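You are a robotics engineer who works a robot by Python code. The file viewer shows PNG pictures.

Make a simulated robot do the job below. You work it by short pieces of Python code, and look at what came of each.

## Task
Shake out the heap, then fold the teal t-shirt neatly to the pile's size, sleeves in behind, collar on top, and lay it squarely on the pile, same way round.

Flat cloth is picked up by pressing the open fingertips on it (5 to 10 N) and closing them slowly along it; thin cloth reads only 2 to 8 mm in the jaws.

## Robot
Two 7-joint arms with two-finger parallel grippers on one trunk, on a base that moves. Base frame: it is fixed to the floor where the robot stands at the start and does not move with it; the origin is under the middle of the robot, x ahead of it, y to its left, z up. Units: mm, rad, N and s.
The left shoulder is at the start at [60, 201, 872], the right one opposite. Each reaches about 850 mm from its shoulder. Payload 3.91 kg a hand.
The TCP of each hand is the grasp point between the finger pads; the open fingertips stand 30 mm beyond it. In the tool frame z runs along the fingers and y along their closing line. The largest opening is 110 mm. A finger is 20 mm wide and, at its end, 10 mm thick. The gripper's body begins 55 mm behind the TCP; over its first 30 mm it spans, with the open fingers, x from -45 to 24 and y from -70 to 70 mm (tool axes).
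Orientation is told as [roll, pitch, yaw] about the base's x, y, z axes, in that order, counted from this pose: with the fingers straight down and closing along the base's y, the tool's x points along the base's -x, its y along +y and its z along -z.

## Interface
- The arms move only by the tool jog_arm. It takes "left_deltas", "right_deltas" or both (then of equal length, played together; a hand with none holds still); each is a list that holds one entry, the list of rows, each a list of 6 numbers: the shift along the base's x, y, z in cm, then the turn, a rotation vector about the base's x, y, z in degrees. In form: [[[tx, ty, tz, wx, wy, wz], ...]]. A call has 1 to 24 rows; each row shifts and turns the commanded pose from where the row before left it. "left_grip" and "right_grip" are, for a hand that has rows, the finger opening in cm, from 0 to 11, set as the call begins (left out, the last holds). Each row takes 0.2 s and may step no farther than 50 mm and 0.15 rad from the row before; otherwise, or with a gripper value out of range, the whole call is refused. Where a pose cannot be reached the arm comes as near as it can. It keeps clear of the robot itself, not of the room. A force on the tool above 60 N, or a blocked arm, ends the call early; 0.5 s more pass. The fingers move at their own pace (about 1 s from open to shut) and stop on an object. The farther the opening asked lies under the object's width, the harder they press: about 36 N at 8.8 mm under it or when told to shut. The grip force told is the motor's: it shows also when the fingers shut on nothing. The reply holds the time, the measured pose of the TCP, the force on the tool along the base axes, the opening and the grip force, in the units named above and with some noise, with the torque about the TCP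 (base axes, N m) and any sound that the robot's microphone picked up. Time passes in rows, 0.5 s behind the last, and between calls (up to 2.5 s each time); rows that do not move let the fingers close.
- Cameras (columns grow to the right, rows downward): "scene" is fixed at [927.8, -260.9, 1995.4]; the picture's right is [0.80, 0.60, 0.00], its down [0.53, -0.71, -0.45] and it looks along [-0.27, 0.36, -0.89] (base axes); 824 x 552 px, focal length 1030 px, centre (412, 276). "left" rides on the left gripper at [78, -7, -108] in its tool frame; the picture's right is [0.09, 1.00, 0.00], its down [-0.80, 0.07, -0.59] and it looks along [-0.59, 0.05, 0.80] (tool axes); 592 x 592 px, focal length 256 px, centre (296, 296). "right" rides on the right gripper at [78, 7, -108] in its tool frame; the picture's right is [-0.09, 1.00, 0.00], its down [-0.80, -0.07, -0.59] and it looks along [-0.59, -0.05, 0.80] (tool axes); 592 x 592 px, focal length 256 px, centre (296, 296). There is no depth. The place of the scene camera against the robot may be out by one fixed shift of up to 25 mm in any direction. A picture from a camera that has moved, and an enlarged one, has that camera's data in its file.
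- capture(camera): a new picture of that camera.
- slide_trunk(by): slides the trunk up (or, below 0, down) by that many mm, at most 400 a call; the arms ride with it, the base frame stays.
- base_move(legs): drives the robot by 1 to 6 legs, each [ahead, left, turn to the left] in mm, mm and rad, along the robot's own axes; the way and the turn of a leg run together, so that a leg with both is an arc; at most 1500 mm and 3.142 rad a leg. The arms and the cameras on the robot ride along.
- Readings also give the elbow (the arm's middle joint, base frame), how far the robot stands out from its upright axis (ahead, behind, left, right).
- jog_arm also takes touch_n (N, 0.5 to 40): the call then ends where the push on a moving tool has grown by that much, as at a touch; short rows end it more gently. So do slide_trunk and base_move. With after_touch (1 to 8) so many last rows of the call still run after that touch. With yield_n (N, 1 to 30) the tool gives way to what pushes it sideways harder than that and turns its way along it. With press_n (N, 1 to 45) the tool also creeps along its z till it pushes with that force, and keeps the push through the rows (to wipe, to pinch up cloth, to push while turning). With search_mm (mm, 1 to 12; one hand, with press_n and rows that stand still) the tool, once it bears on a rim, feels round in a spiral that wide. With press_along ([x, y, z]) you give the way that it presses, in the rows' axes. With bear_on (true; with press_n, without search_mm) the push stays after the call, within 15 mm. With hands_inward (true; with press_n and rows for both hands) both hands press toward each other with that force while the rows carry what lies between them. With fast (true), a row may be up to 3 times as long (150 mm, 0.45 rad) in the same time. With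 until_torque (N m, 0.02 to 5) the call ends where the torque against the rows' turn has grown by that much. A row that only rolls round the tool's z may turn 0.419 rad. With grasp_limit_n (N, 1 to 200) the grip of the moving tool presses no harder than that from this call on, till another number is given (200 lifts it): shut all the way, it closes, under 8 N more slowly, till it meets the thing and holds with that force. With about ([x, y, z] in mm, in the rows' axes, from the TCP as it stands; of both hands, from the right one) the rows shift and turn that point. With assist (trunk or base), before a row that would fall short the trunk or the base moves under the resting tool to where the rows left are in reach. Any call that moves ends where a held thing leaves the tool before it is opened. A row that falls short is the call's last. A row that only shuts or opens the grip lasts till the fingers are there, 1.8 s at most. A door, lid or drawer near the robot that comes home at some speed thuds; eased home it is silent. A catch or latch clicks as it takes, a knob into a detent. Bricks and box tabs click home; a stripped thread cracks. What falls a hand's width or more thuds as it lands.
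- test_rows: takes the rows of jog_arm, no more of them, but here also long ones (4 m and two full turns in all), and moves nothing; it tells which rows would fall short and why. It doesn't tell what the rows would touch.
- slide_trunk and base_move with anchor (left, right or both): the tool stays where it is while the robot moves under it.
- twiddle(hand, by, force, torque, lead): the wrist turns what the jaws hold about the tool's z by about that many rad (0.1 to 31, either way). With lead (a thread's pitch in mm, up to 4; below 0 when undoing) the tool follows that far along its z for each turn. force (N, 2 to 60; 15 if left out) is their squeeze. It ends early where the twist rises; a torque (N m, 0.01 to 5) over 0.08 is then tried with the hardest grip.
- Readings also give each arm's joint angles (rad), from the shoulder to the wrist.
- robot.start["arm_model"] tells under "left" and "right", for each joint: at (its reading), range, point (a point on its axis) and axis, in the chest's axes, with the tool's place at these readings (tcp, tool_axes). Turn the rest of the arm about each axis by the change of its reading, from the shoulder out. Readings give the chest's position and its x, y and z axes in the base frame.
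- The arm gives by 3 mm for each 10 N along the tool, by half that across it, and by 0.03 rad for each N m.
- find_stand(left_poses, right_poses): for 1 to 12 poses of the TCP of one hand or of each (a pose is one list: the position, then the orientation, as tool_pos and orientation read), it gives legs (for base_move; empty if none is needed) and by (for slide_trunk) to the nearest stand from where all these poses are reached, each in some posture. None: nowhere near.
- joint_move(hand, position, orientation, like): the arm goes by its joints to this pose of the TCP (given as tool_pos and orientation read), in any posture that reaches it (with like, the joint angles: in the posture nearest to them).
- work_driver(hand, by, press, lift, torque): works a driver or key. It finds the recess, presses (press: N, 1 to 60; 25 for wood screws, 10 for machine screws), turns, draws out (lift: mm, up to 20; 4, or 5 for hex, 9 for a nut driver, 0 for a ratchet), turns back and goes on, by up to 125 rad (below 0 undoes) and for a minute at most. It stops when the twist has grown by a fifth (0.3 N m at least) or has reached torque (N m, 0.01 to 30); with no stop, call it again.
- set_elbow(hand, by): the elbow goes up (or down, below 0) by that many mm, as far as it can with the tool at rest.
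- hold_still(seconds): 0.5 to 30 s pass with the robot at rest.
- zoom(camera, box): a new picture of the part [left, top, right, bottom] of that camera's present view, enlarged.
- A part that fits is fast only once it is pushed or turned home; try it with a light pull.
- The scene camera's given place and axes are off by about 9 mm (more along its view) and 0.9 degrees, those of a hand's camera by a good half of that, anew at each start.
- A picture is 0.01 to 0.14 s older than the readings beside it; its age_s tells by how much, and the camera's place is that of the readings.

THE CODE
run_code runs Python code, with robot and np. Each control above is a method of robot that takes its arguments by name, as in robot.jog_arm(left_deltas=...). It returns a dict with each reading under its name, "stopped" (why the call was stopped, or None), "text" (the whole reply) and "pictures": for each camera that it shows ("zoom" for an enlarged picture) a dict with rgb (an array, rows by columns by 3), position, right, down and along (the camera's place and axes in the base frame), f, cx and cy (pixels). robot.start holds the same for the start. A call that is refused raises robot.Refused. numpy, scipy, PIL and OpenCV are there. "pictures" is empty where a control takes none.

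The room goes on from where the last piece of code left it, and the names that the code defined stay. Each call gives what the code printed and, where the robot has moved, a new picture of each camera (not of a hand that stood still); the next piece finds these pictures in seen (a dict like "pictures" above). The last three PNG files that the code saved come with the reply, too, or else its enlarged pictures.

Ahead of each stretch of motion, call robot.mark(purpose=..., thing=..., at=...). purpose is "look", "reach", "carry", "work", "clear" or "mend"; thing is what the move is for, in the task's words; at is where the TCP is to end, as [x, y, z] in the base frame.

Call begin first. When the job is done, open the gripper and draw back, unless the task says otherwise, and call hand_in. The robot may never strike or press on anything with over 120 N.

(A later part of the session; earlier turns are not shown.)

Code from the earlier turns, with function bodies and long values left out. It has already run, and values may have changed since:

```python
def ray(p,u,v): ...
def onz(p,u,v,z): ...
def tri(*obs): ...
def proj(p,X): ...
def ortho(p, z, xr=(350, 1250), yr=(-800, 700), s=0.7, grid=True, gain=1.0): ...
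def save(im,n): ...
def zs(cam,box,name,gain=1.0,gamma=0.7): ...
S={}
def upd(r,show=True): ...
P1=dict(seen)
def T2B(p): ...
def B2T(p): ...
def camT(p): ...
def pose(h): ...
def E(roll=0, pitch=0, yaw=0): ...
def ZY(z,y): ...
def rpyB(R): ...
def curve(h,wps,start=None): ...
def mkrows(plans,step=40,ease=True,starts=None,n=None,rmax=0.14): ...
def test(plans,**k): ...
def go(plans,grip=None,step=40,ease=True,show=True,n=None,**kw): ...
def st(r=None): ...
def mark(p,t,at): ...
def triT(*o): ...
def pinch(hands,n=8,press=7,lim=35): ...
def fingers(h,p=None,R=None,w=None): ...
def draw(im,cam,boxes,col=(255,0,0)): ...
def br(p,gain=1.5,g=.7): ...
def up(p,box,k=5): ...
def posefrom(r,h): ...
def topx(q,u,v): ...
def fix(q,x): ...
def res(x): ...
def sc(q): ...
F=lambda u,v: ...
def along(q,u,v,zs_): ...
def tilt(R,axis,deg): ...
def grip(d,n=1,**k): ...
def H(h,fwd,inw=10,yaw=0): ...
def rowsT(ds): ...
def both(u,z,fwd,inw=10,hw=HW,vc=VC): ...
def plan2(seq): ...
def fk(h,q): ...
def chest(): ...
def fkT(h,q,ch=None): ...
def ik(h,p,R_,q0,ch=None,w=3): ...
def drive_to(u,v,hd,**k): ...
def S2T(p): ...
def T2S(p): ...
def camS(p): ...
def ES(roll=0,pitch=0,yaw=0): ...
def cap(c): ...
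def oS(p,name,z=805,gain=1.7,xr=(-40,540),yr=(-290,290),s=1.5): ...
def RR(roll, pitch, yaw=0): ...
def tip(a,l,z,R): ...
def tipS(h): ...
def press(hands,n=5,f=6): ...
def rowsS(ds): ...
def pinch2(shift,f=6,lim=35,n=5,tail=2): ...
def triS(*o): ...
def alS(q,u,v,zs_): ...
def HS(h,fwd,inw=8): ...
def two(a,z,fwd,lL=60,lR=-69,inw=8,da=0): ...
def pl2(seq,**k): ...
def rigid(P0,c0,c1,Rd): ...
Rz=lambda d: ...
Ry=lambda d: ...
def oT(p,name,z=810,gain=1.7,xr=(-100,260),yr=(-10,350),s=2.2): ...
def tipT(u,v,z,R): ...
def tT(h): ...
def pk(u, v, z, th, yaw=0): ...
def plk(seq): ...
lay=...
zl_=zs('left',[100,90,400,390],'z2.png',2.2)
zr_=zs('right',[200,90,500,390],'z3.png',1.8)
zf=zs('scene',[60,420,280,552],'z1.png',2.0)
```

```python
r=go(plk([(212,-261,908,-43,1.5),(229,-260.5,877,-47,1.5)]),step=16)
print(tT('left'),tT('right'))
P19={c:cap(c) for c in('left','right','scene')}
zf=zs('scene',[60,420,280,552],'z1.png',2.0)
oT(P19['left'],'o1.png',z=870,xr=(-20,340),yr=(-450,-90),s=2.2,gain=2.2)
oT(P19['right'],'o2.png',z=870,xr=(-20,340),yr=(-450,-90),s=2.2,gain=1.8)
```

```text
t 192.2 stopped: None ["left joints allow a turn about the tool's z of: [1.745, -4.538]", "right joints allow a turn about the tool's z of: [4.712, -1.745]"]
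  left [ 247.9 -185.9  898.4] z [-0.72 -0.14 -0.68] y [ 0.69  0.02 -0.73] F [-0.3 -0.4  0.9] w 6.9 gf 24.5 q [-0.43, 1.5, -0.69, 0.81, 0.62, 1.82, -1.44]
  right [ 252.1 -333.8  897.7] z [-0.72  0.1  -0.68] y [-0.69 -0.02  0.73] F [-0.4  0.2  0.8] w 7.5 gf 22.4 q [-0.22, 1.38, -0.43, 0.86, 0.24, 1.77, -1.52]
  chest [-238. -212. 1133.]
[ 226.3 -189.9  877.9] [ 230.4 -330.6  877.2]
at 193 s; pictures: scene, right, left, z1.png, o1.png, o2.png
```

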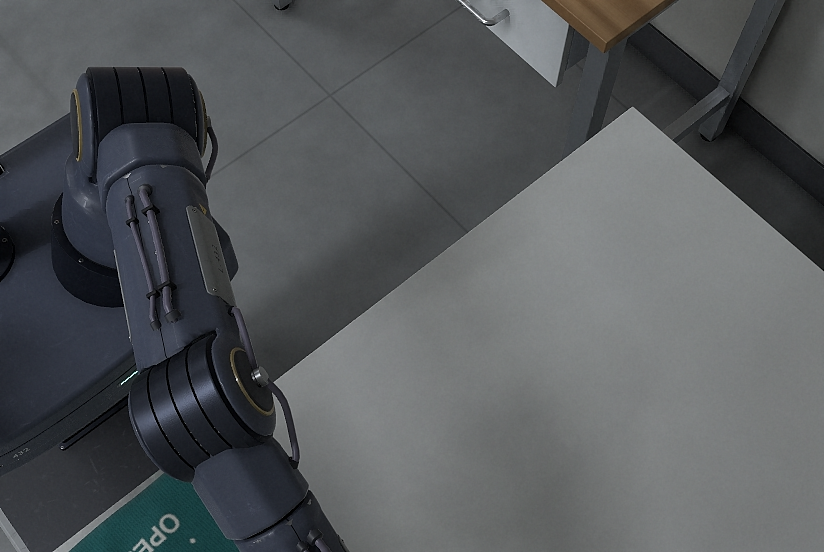

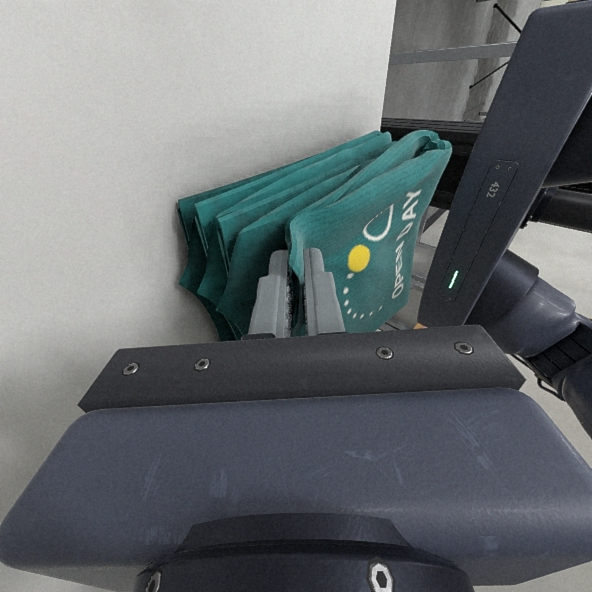

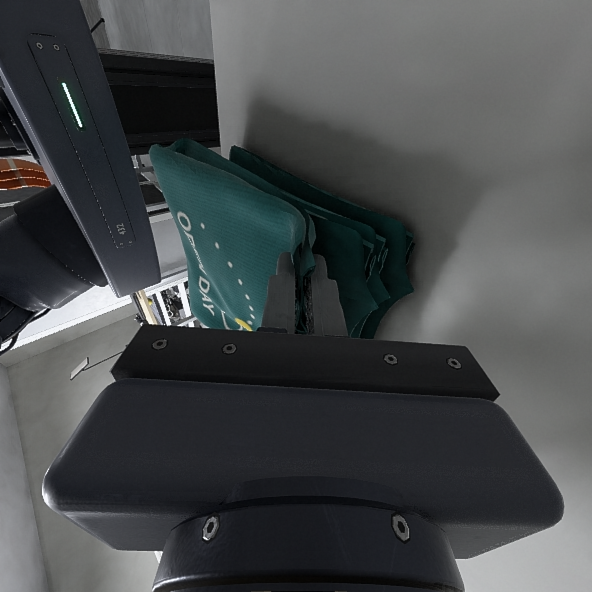

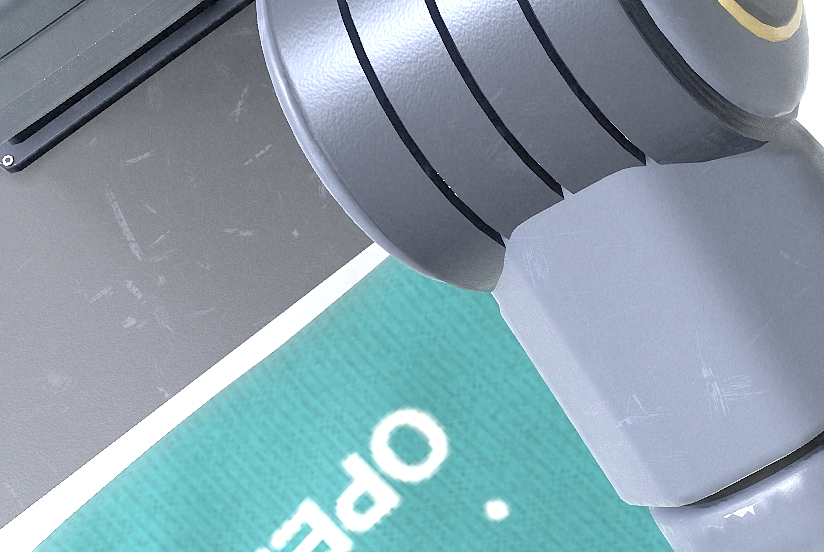

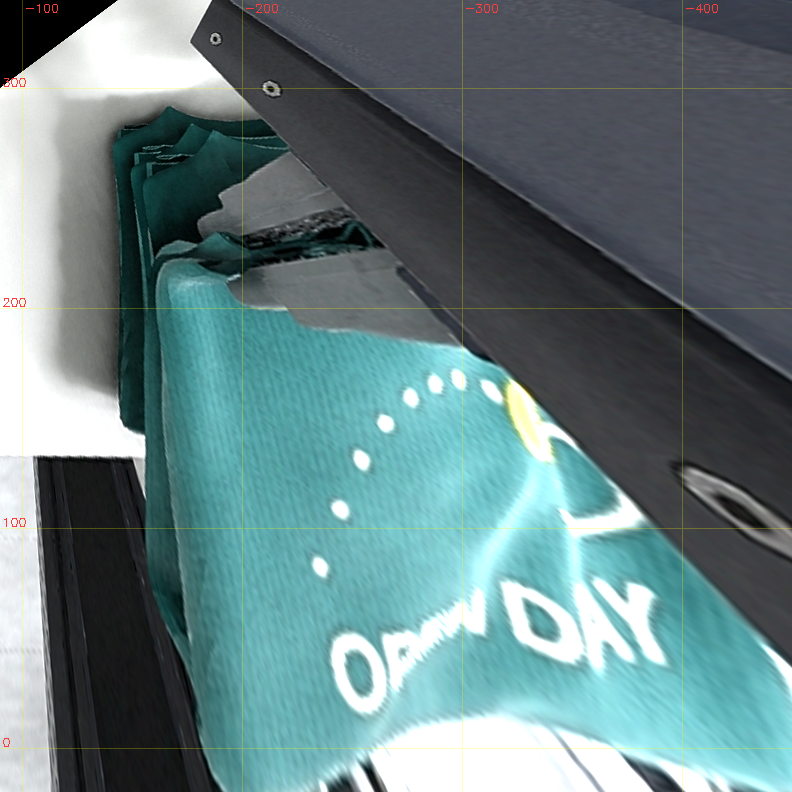

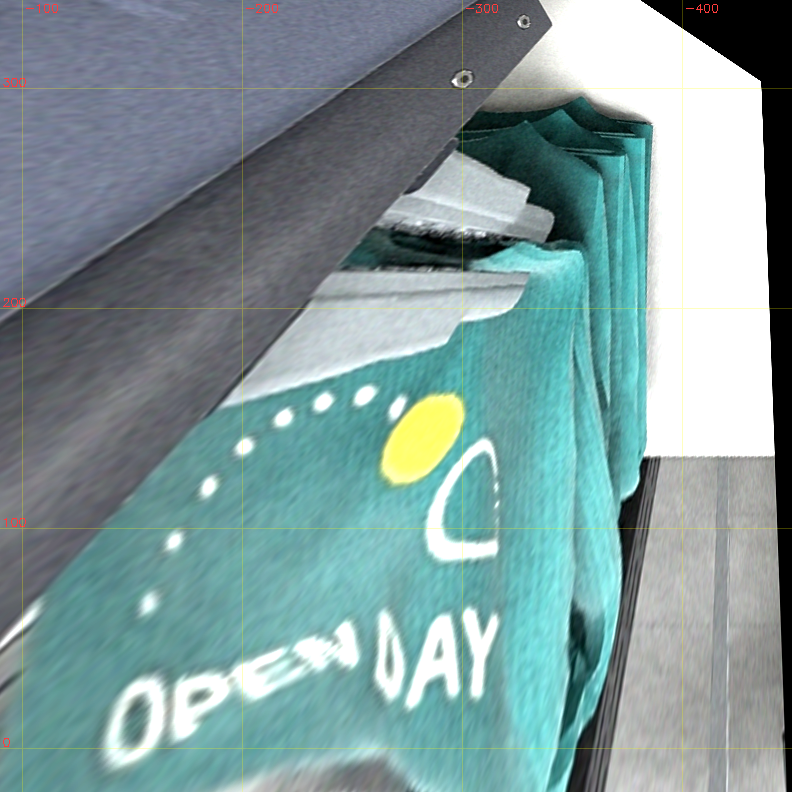

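```python
print('fold edge',[along(sc(zf),*a,(872,880)) for a in[(385,258),(200,402),(40,548)]])
print('pile edge before',[along(sc(P1['scene']),*a,(842,848)) for a in[(170,481),(125,513),(80,549)]])
print('O',triT((P19['left'],185,226),(P19['right'],397,293),(sc(zf),410,445)),'dot1',triT((P19['left'],203,226),(sc(zf),497,510)))
print('yellow',along(P19['right'],358,259,(878,884)))
```

```text
fold edge [[[31.0, -194.0, 872.0], [34.0, -194.0, 880.0]], [[31.0, -259.0, 872.0], [34.0, -258.0, 880.0]], [[37.0, -316.0, 872.0], [39.0, -315.0, 880.0]]]
pile edge before [[[33.0, -193.0, 842.0], [35.0, -193.0, 848.0]], [[30.0, -251.0, 842.0], [32.0, -251.0, 848.0]], [[31.0, -310.0, 842.0], [33.0, -310.0, 848.0]]]
O (array([  91.6, -220.8,  894.3]), array([4.3, 2.2, 3.8])) dot1 (array([ 116.6, -213. ,  885.5]), array([1.4, 1.4]))
yellow [[158.0, -295.0, 878.0], [169.0, -303.0, 884.0]]
at 193 s; pictures: none, as the robot has not moved
```

```python
out=plk([(258,-260,884,-41,1.5),(294,-259,893,-28,1.5)])
out['left']+= [tipT(300,-160,965,H('left',-10,8)),tipT(190,-95,1100,H('left',0,0))]
out['right']+=[tipT(300,-360,965,H('right',-10,8)),tipT(190,-420,1100,H('right',0,0))]
test(out,step=26)
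mark('clear','folded teal t-shirt on the pile',out['left'][-1][0])
r=grip({'left':24,'right':24},n=2)
r=go({h:out[h][:2] for h in out},step=14,show=False)
r=go({h:out[h][2:] for h in out},step=36)
P20={c:cap(c) for c in('left','right','scene')}
zl_=zs('left',[180,60,440,320],'z2.png',2.2)
zr_=zs('right',[160,60,420,320],'z3.png',1.8)
oT(zr_,'o2.png',z=875,xr=(-20,340),yr=(-450,-90),s=2.2,gain=1.8)
```

```text
16 rows; every row is in reach
t 193.8 stopped: None ["left joints allow a turn about the tool's z of: [1.745, -4.538]", "right joints allow a turn about the tool's z of: [4.712, -1.745]"]
  left [ 247.9 -186.3  897.8] z [-0.72 -0.14 -0.68] y [ 0.68  0.02 -0.73] F [-0.3 -0.1  0.6] w 23.8 gf 0.0 q [-0.43, 1.5, -0.69, 0.8, 0.62, 1.82, -1.44]
  right [ 252.6 -333.7  897.3] z [-0.72  0.1  -0.68] y [-0.69 -0.02  0.73] F [-0.2 -0.1  0.5] w 23.6 gf 0.0 q [-0.22, 1.38, -0.43, 0.86, 0.24, 1.77, -1.51]
  chest [-238. -212. 1133.]
t 198.3 stopped: None ["left joints allow a turn about the tool's z of: [1.745, -5.236]", "right joints allow a turn about the tool's z of: [5.585, -1.571]"]
  left [ 190.5  -95.1 1129.6] z [-0. -0. -1.] y [ 1.  0. -0.] F [ 0.3  0.3 -0.5] w 23.8 gf 0.0 q [-1.18, 0.66, -1.18, 1.7, 0.28, 1.2, -1.59]
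  right [ 189.8 -419.6 1129.8] z [ 0. -0. -1.] y [-1.  0. -0.] F [-0.1 -0.   0.2] w 23.6 gf 0.0 q [-0.75, 0.35, -0.72, 1.73, -0.13, 1.17, -1.46]
  chest [-240. -212. 1132.]
at 198 s; pictures: scene, right, left, z2.png, z3.png, o2.png
```

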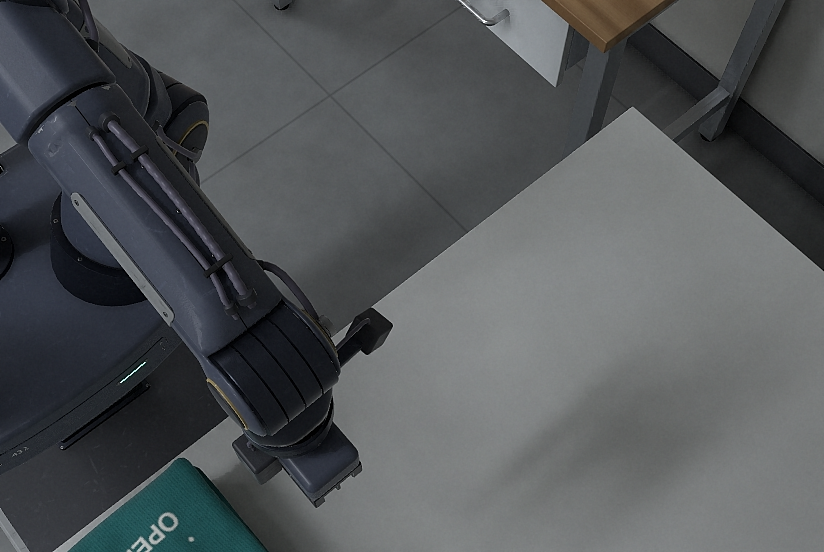

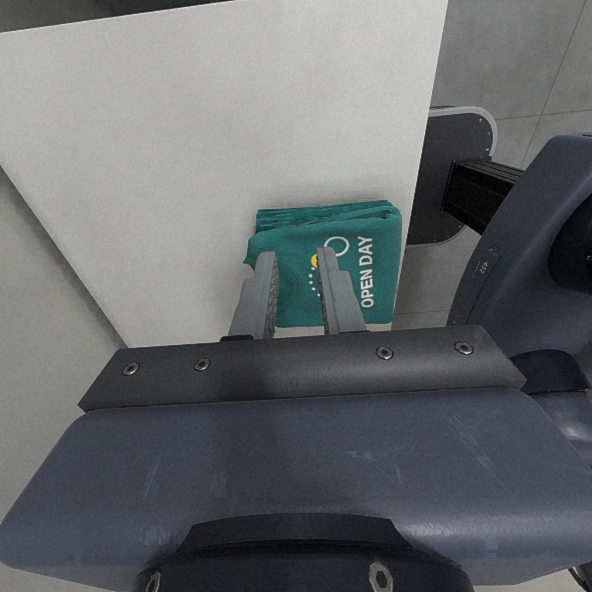

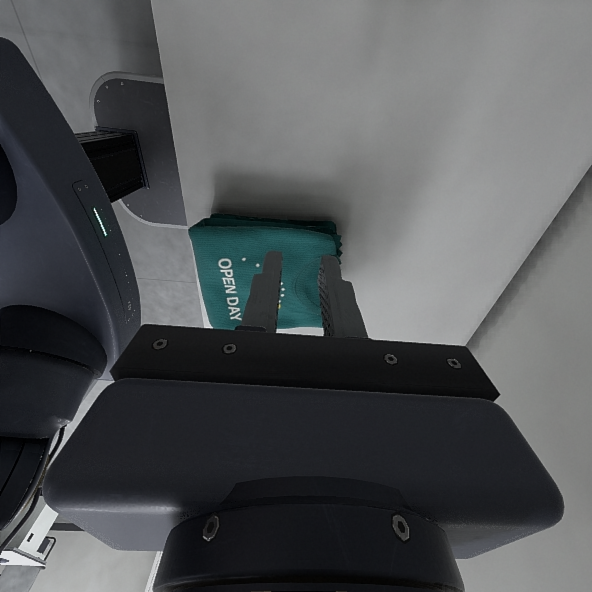

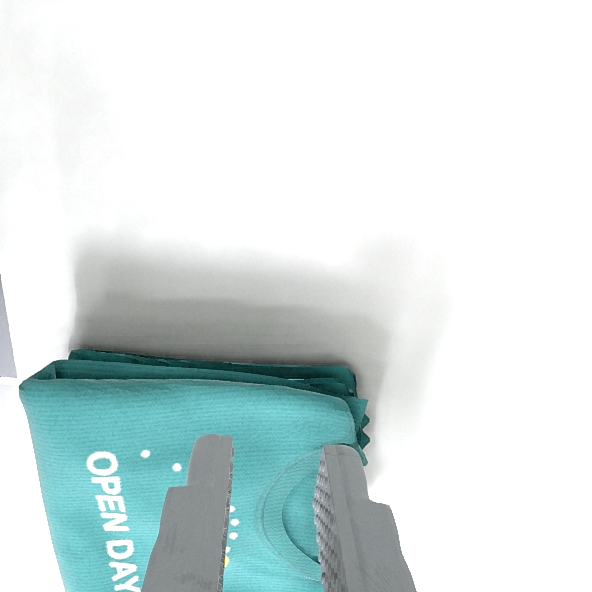

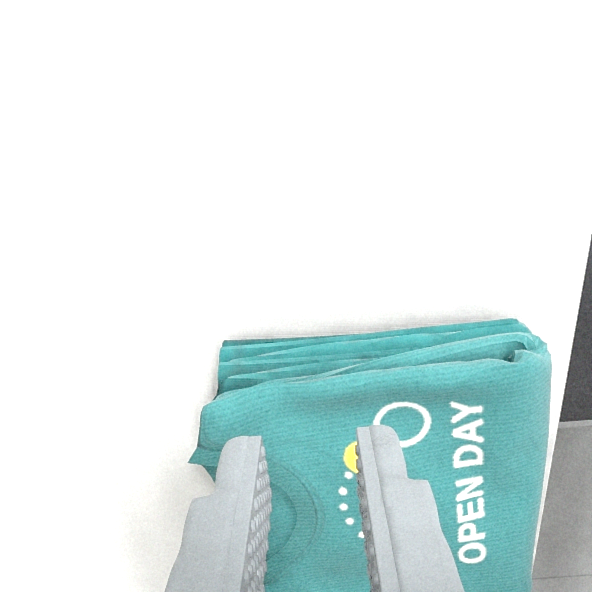

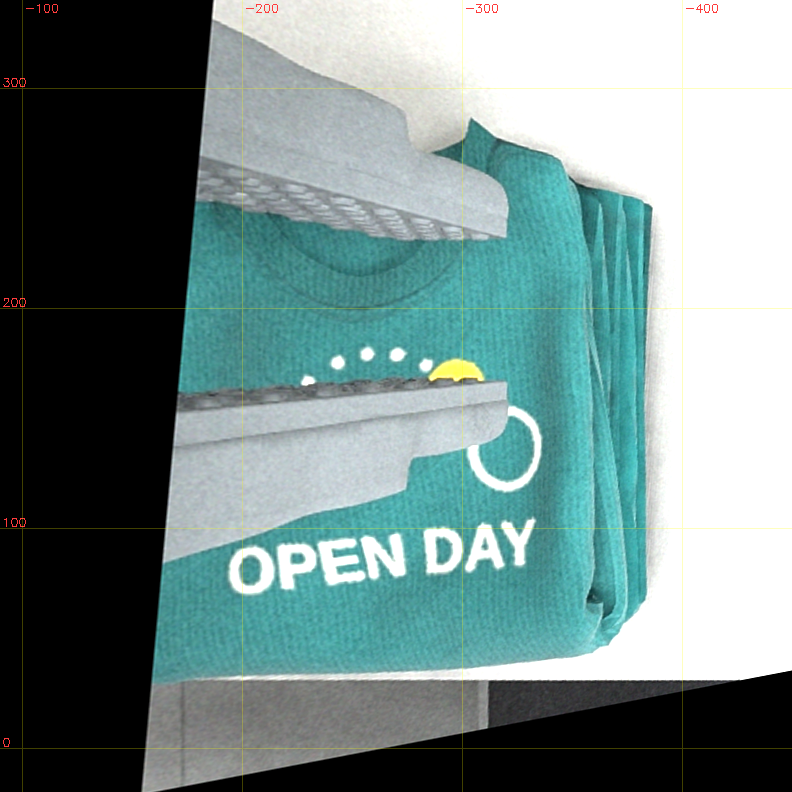

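```python
pl={'left':[tipT(150,-120,1190,H('left',0,0))],'right':[tipT(150,-400,1190,H('right',0,0))]}
test(pl)
mark('clear','folded teal t-shirt on the pile',pl['left'][0][0])
r=go(pl,grip={'left':110,'right':110},step=18)
zl_=zs('left',[205,140,405,340],'z2.png',1.9)
zr_=zs('right',[195,140,395,340],'z3.png',1.4)
oT(zr_,'o2.png',z=878,xr=(-20,340),yr=(-450,-90),s=2.2,gain=1.6)
```

```text
3 rows; every row is in reach
t 200.0 stopped: None ["left joints allow a turn about the tool's z of: [1.92, -5.236]", "right joints allow a turn about the tool's z of: [5.411, -1.745]"]
  left [ 149.5 -120.3 1220. ] z [ 0.  0. -1.] y [ 1.   -0.01  0.  ] F [ 0.   0.3 -0.3] w 109.6 gf 0.0 q [-1.45, 0.54, -1.31, 1.6, 0.18, 1.44, -1.43]
  right [ 150.4 -400.5 1220.2] z [-0. -0. -1.] y [-1.  0.  0.] F [-0.2  0.3  0.1] w 110.0 gf 0.1 q [-0.93, 0.17, -0.69, 1.65, -0.24, 1.46, -1.29]
  chest [-240. -212. 1132.]
at 200 s; pictures: scene, right, left, z2.png, z3.png, o2.png
```

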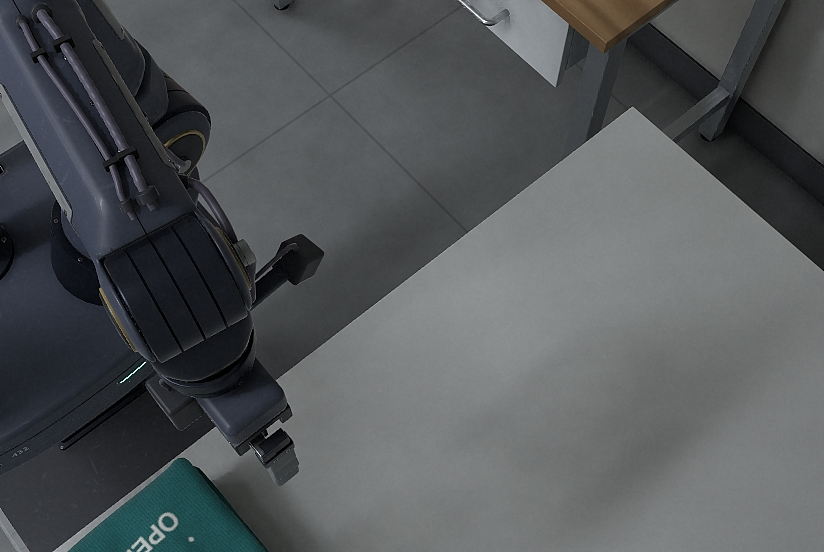

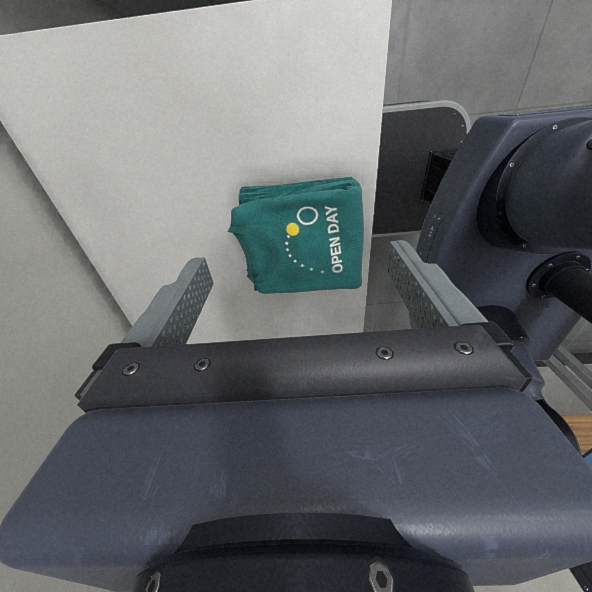

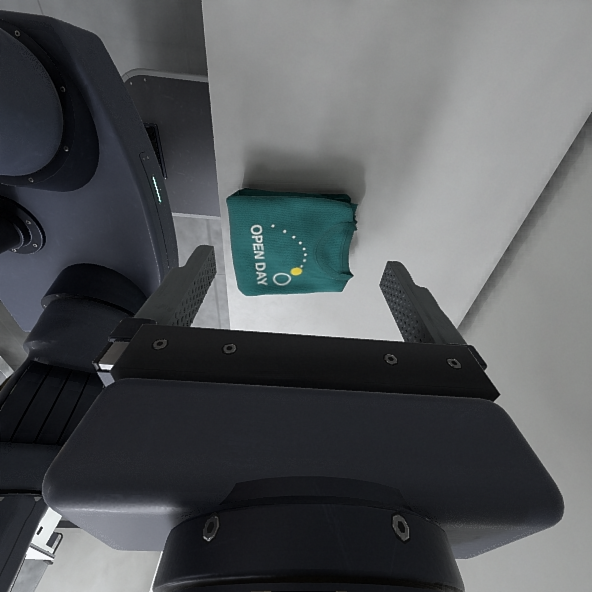

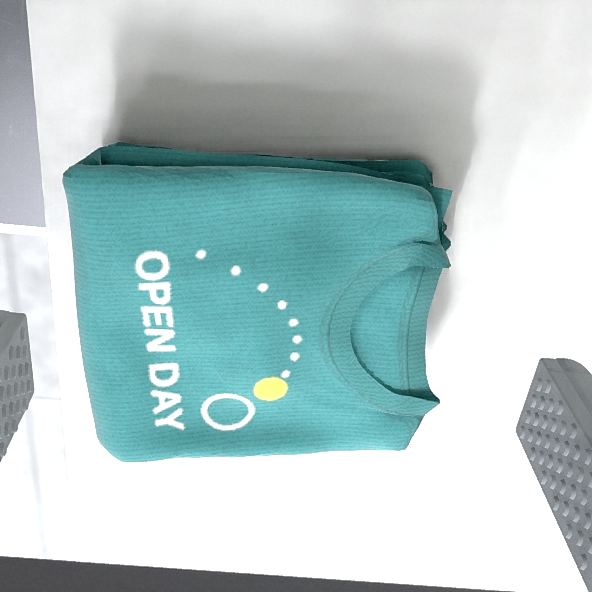

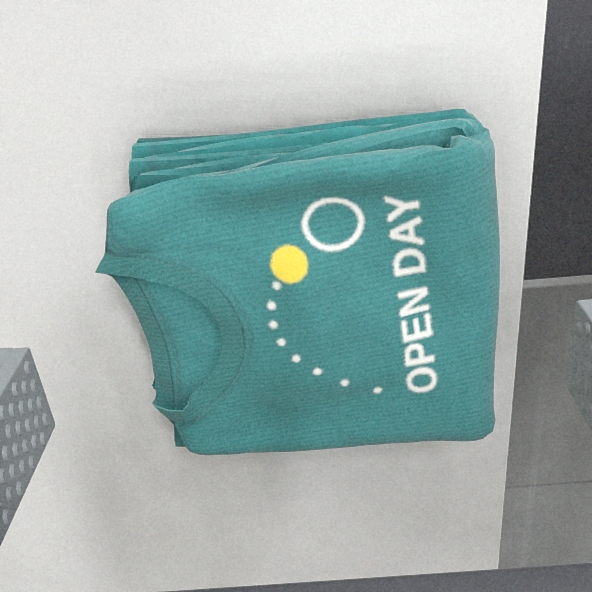

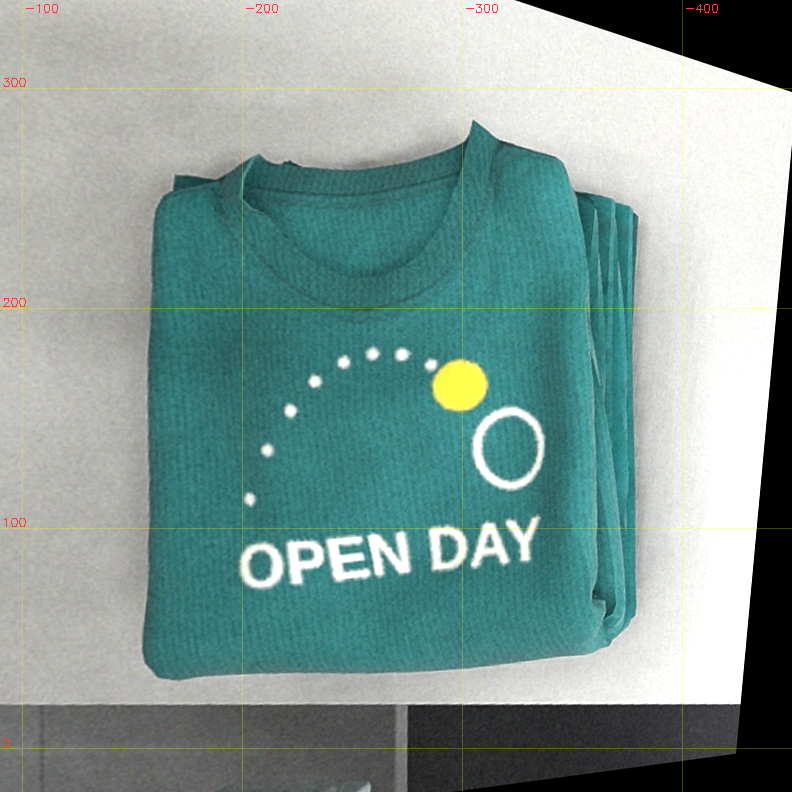

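```python
for n,a,b in[('collar R',(439,402),(97,272)),('collar L',(451,267),(153,404)),('far R',(405,449),(109,205)),('far L',(428,188),(195,452)),('near L',(64,176),(490,433)),('near R',(115,458),(482,137)),('dot',(270,388),(289,263))]:
    print(n,triT((zl_,*a),(zr_,*b)))
print('pile bottom right side now',along(zr_,462,110,(805,)),along(zr_,137,140,(805,)),'(before: [52,-363], [258,-363])')
print(S['left_grip_width'],S['right_grip_width'])
```

```text
collar R (array([ 282.2, -308.1,  885.5]), array([0.2, 0.2]))
collar L (array([ 267.9, -211.7,  886.2]), array([0.8, 0.8]))
far R (array([ 265.3, -347.9,  887.1]), array([0.7, 0.7]))
far L (array([ 246. , -167.1,  883.1]), array([0.2, 0.2]))
near L (array([  39.2, -173.5,  896.2]), array([0.9, 0.9]))
near R (array([  57. , -367.6,  894.6]), array([3.6, 3.6]))
dot (array([ 165. , -304.4,  888.8]), array([0.6, 0.6]))
pile bottom right side now [[48.0, -362.0, 805.0]] [[259.0, -364.0, 805.0]] (before: [52,-363], [258,-363])
109.6 110.0
at 200 s; pictures: none, as the robot has not moved
```

Request:
hand_in()

```text
Handed in.
```

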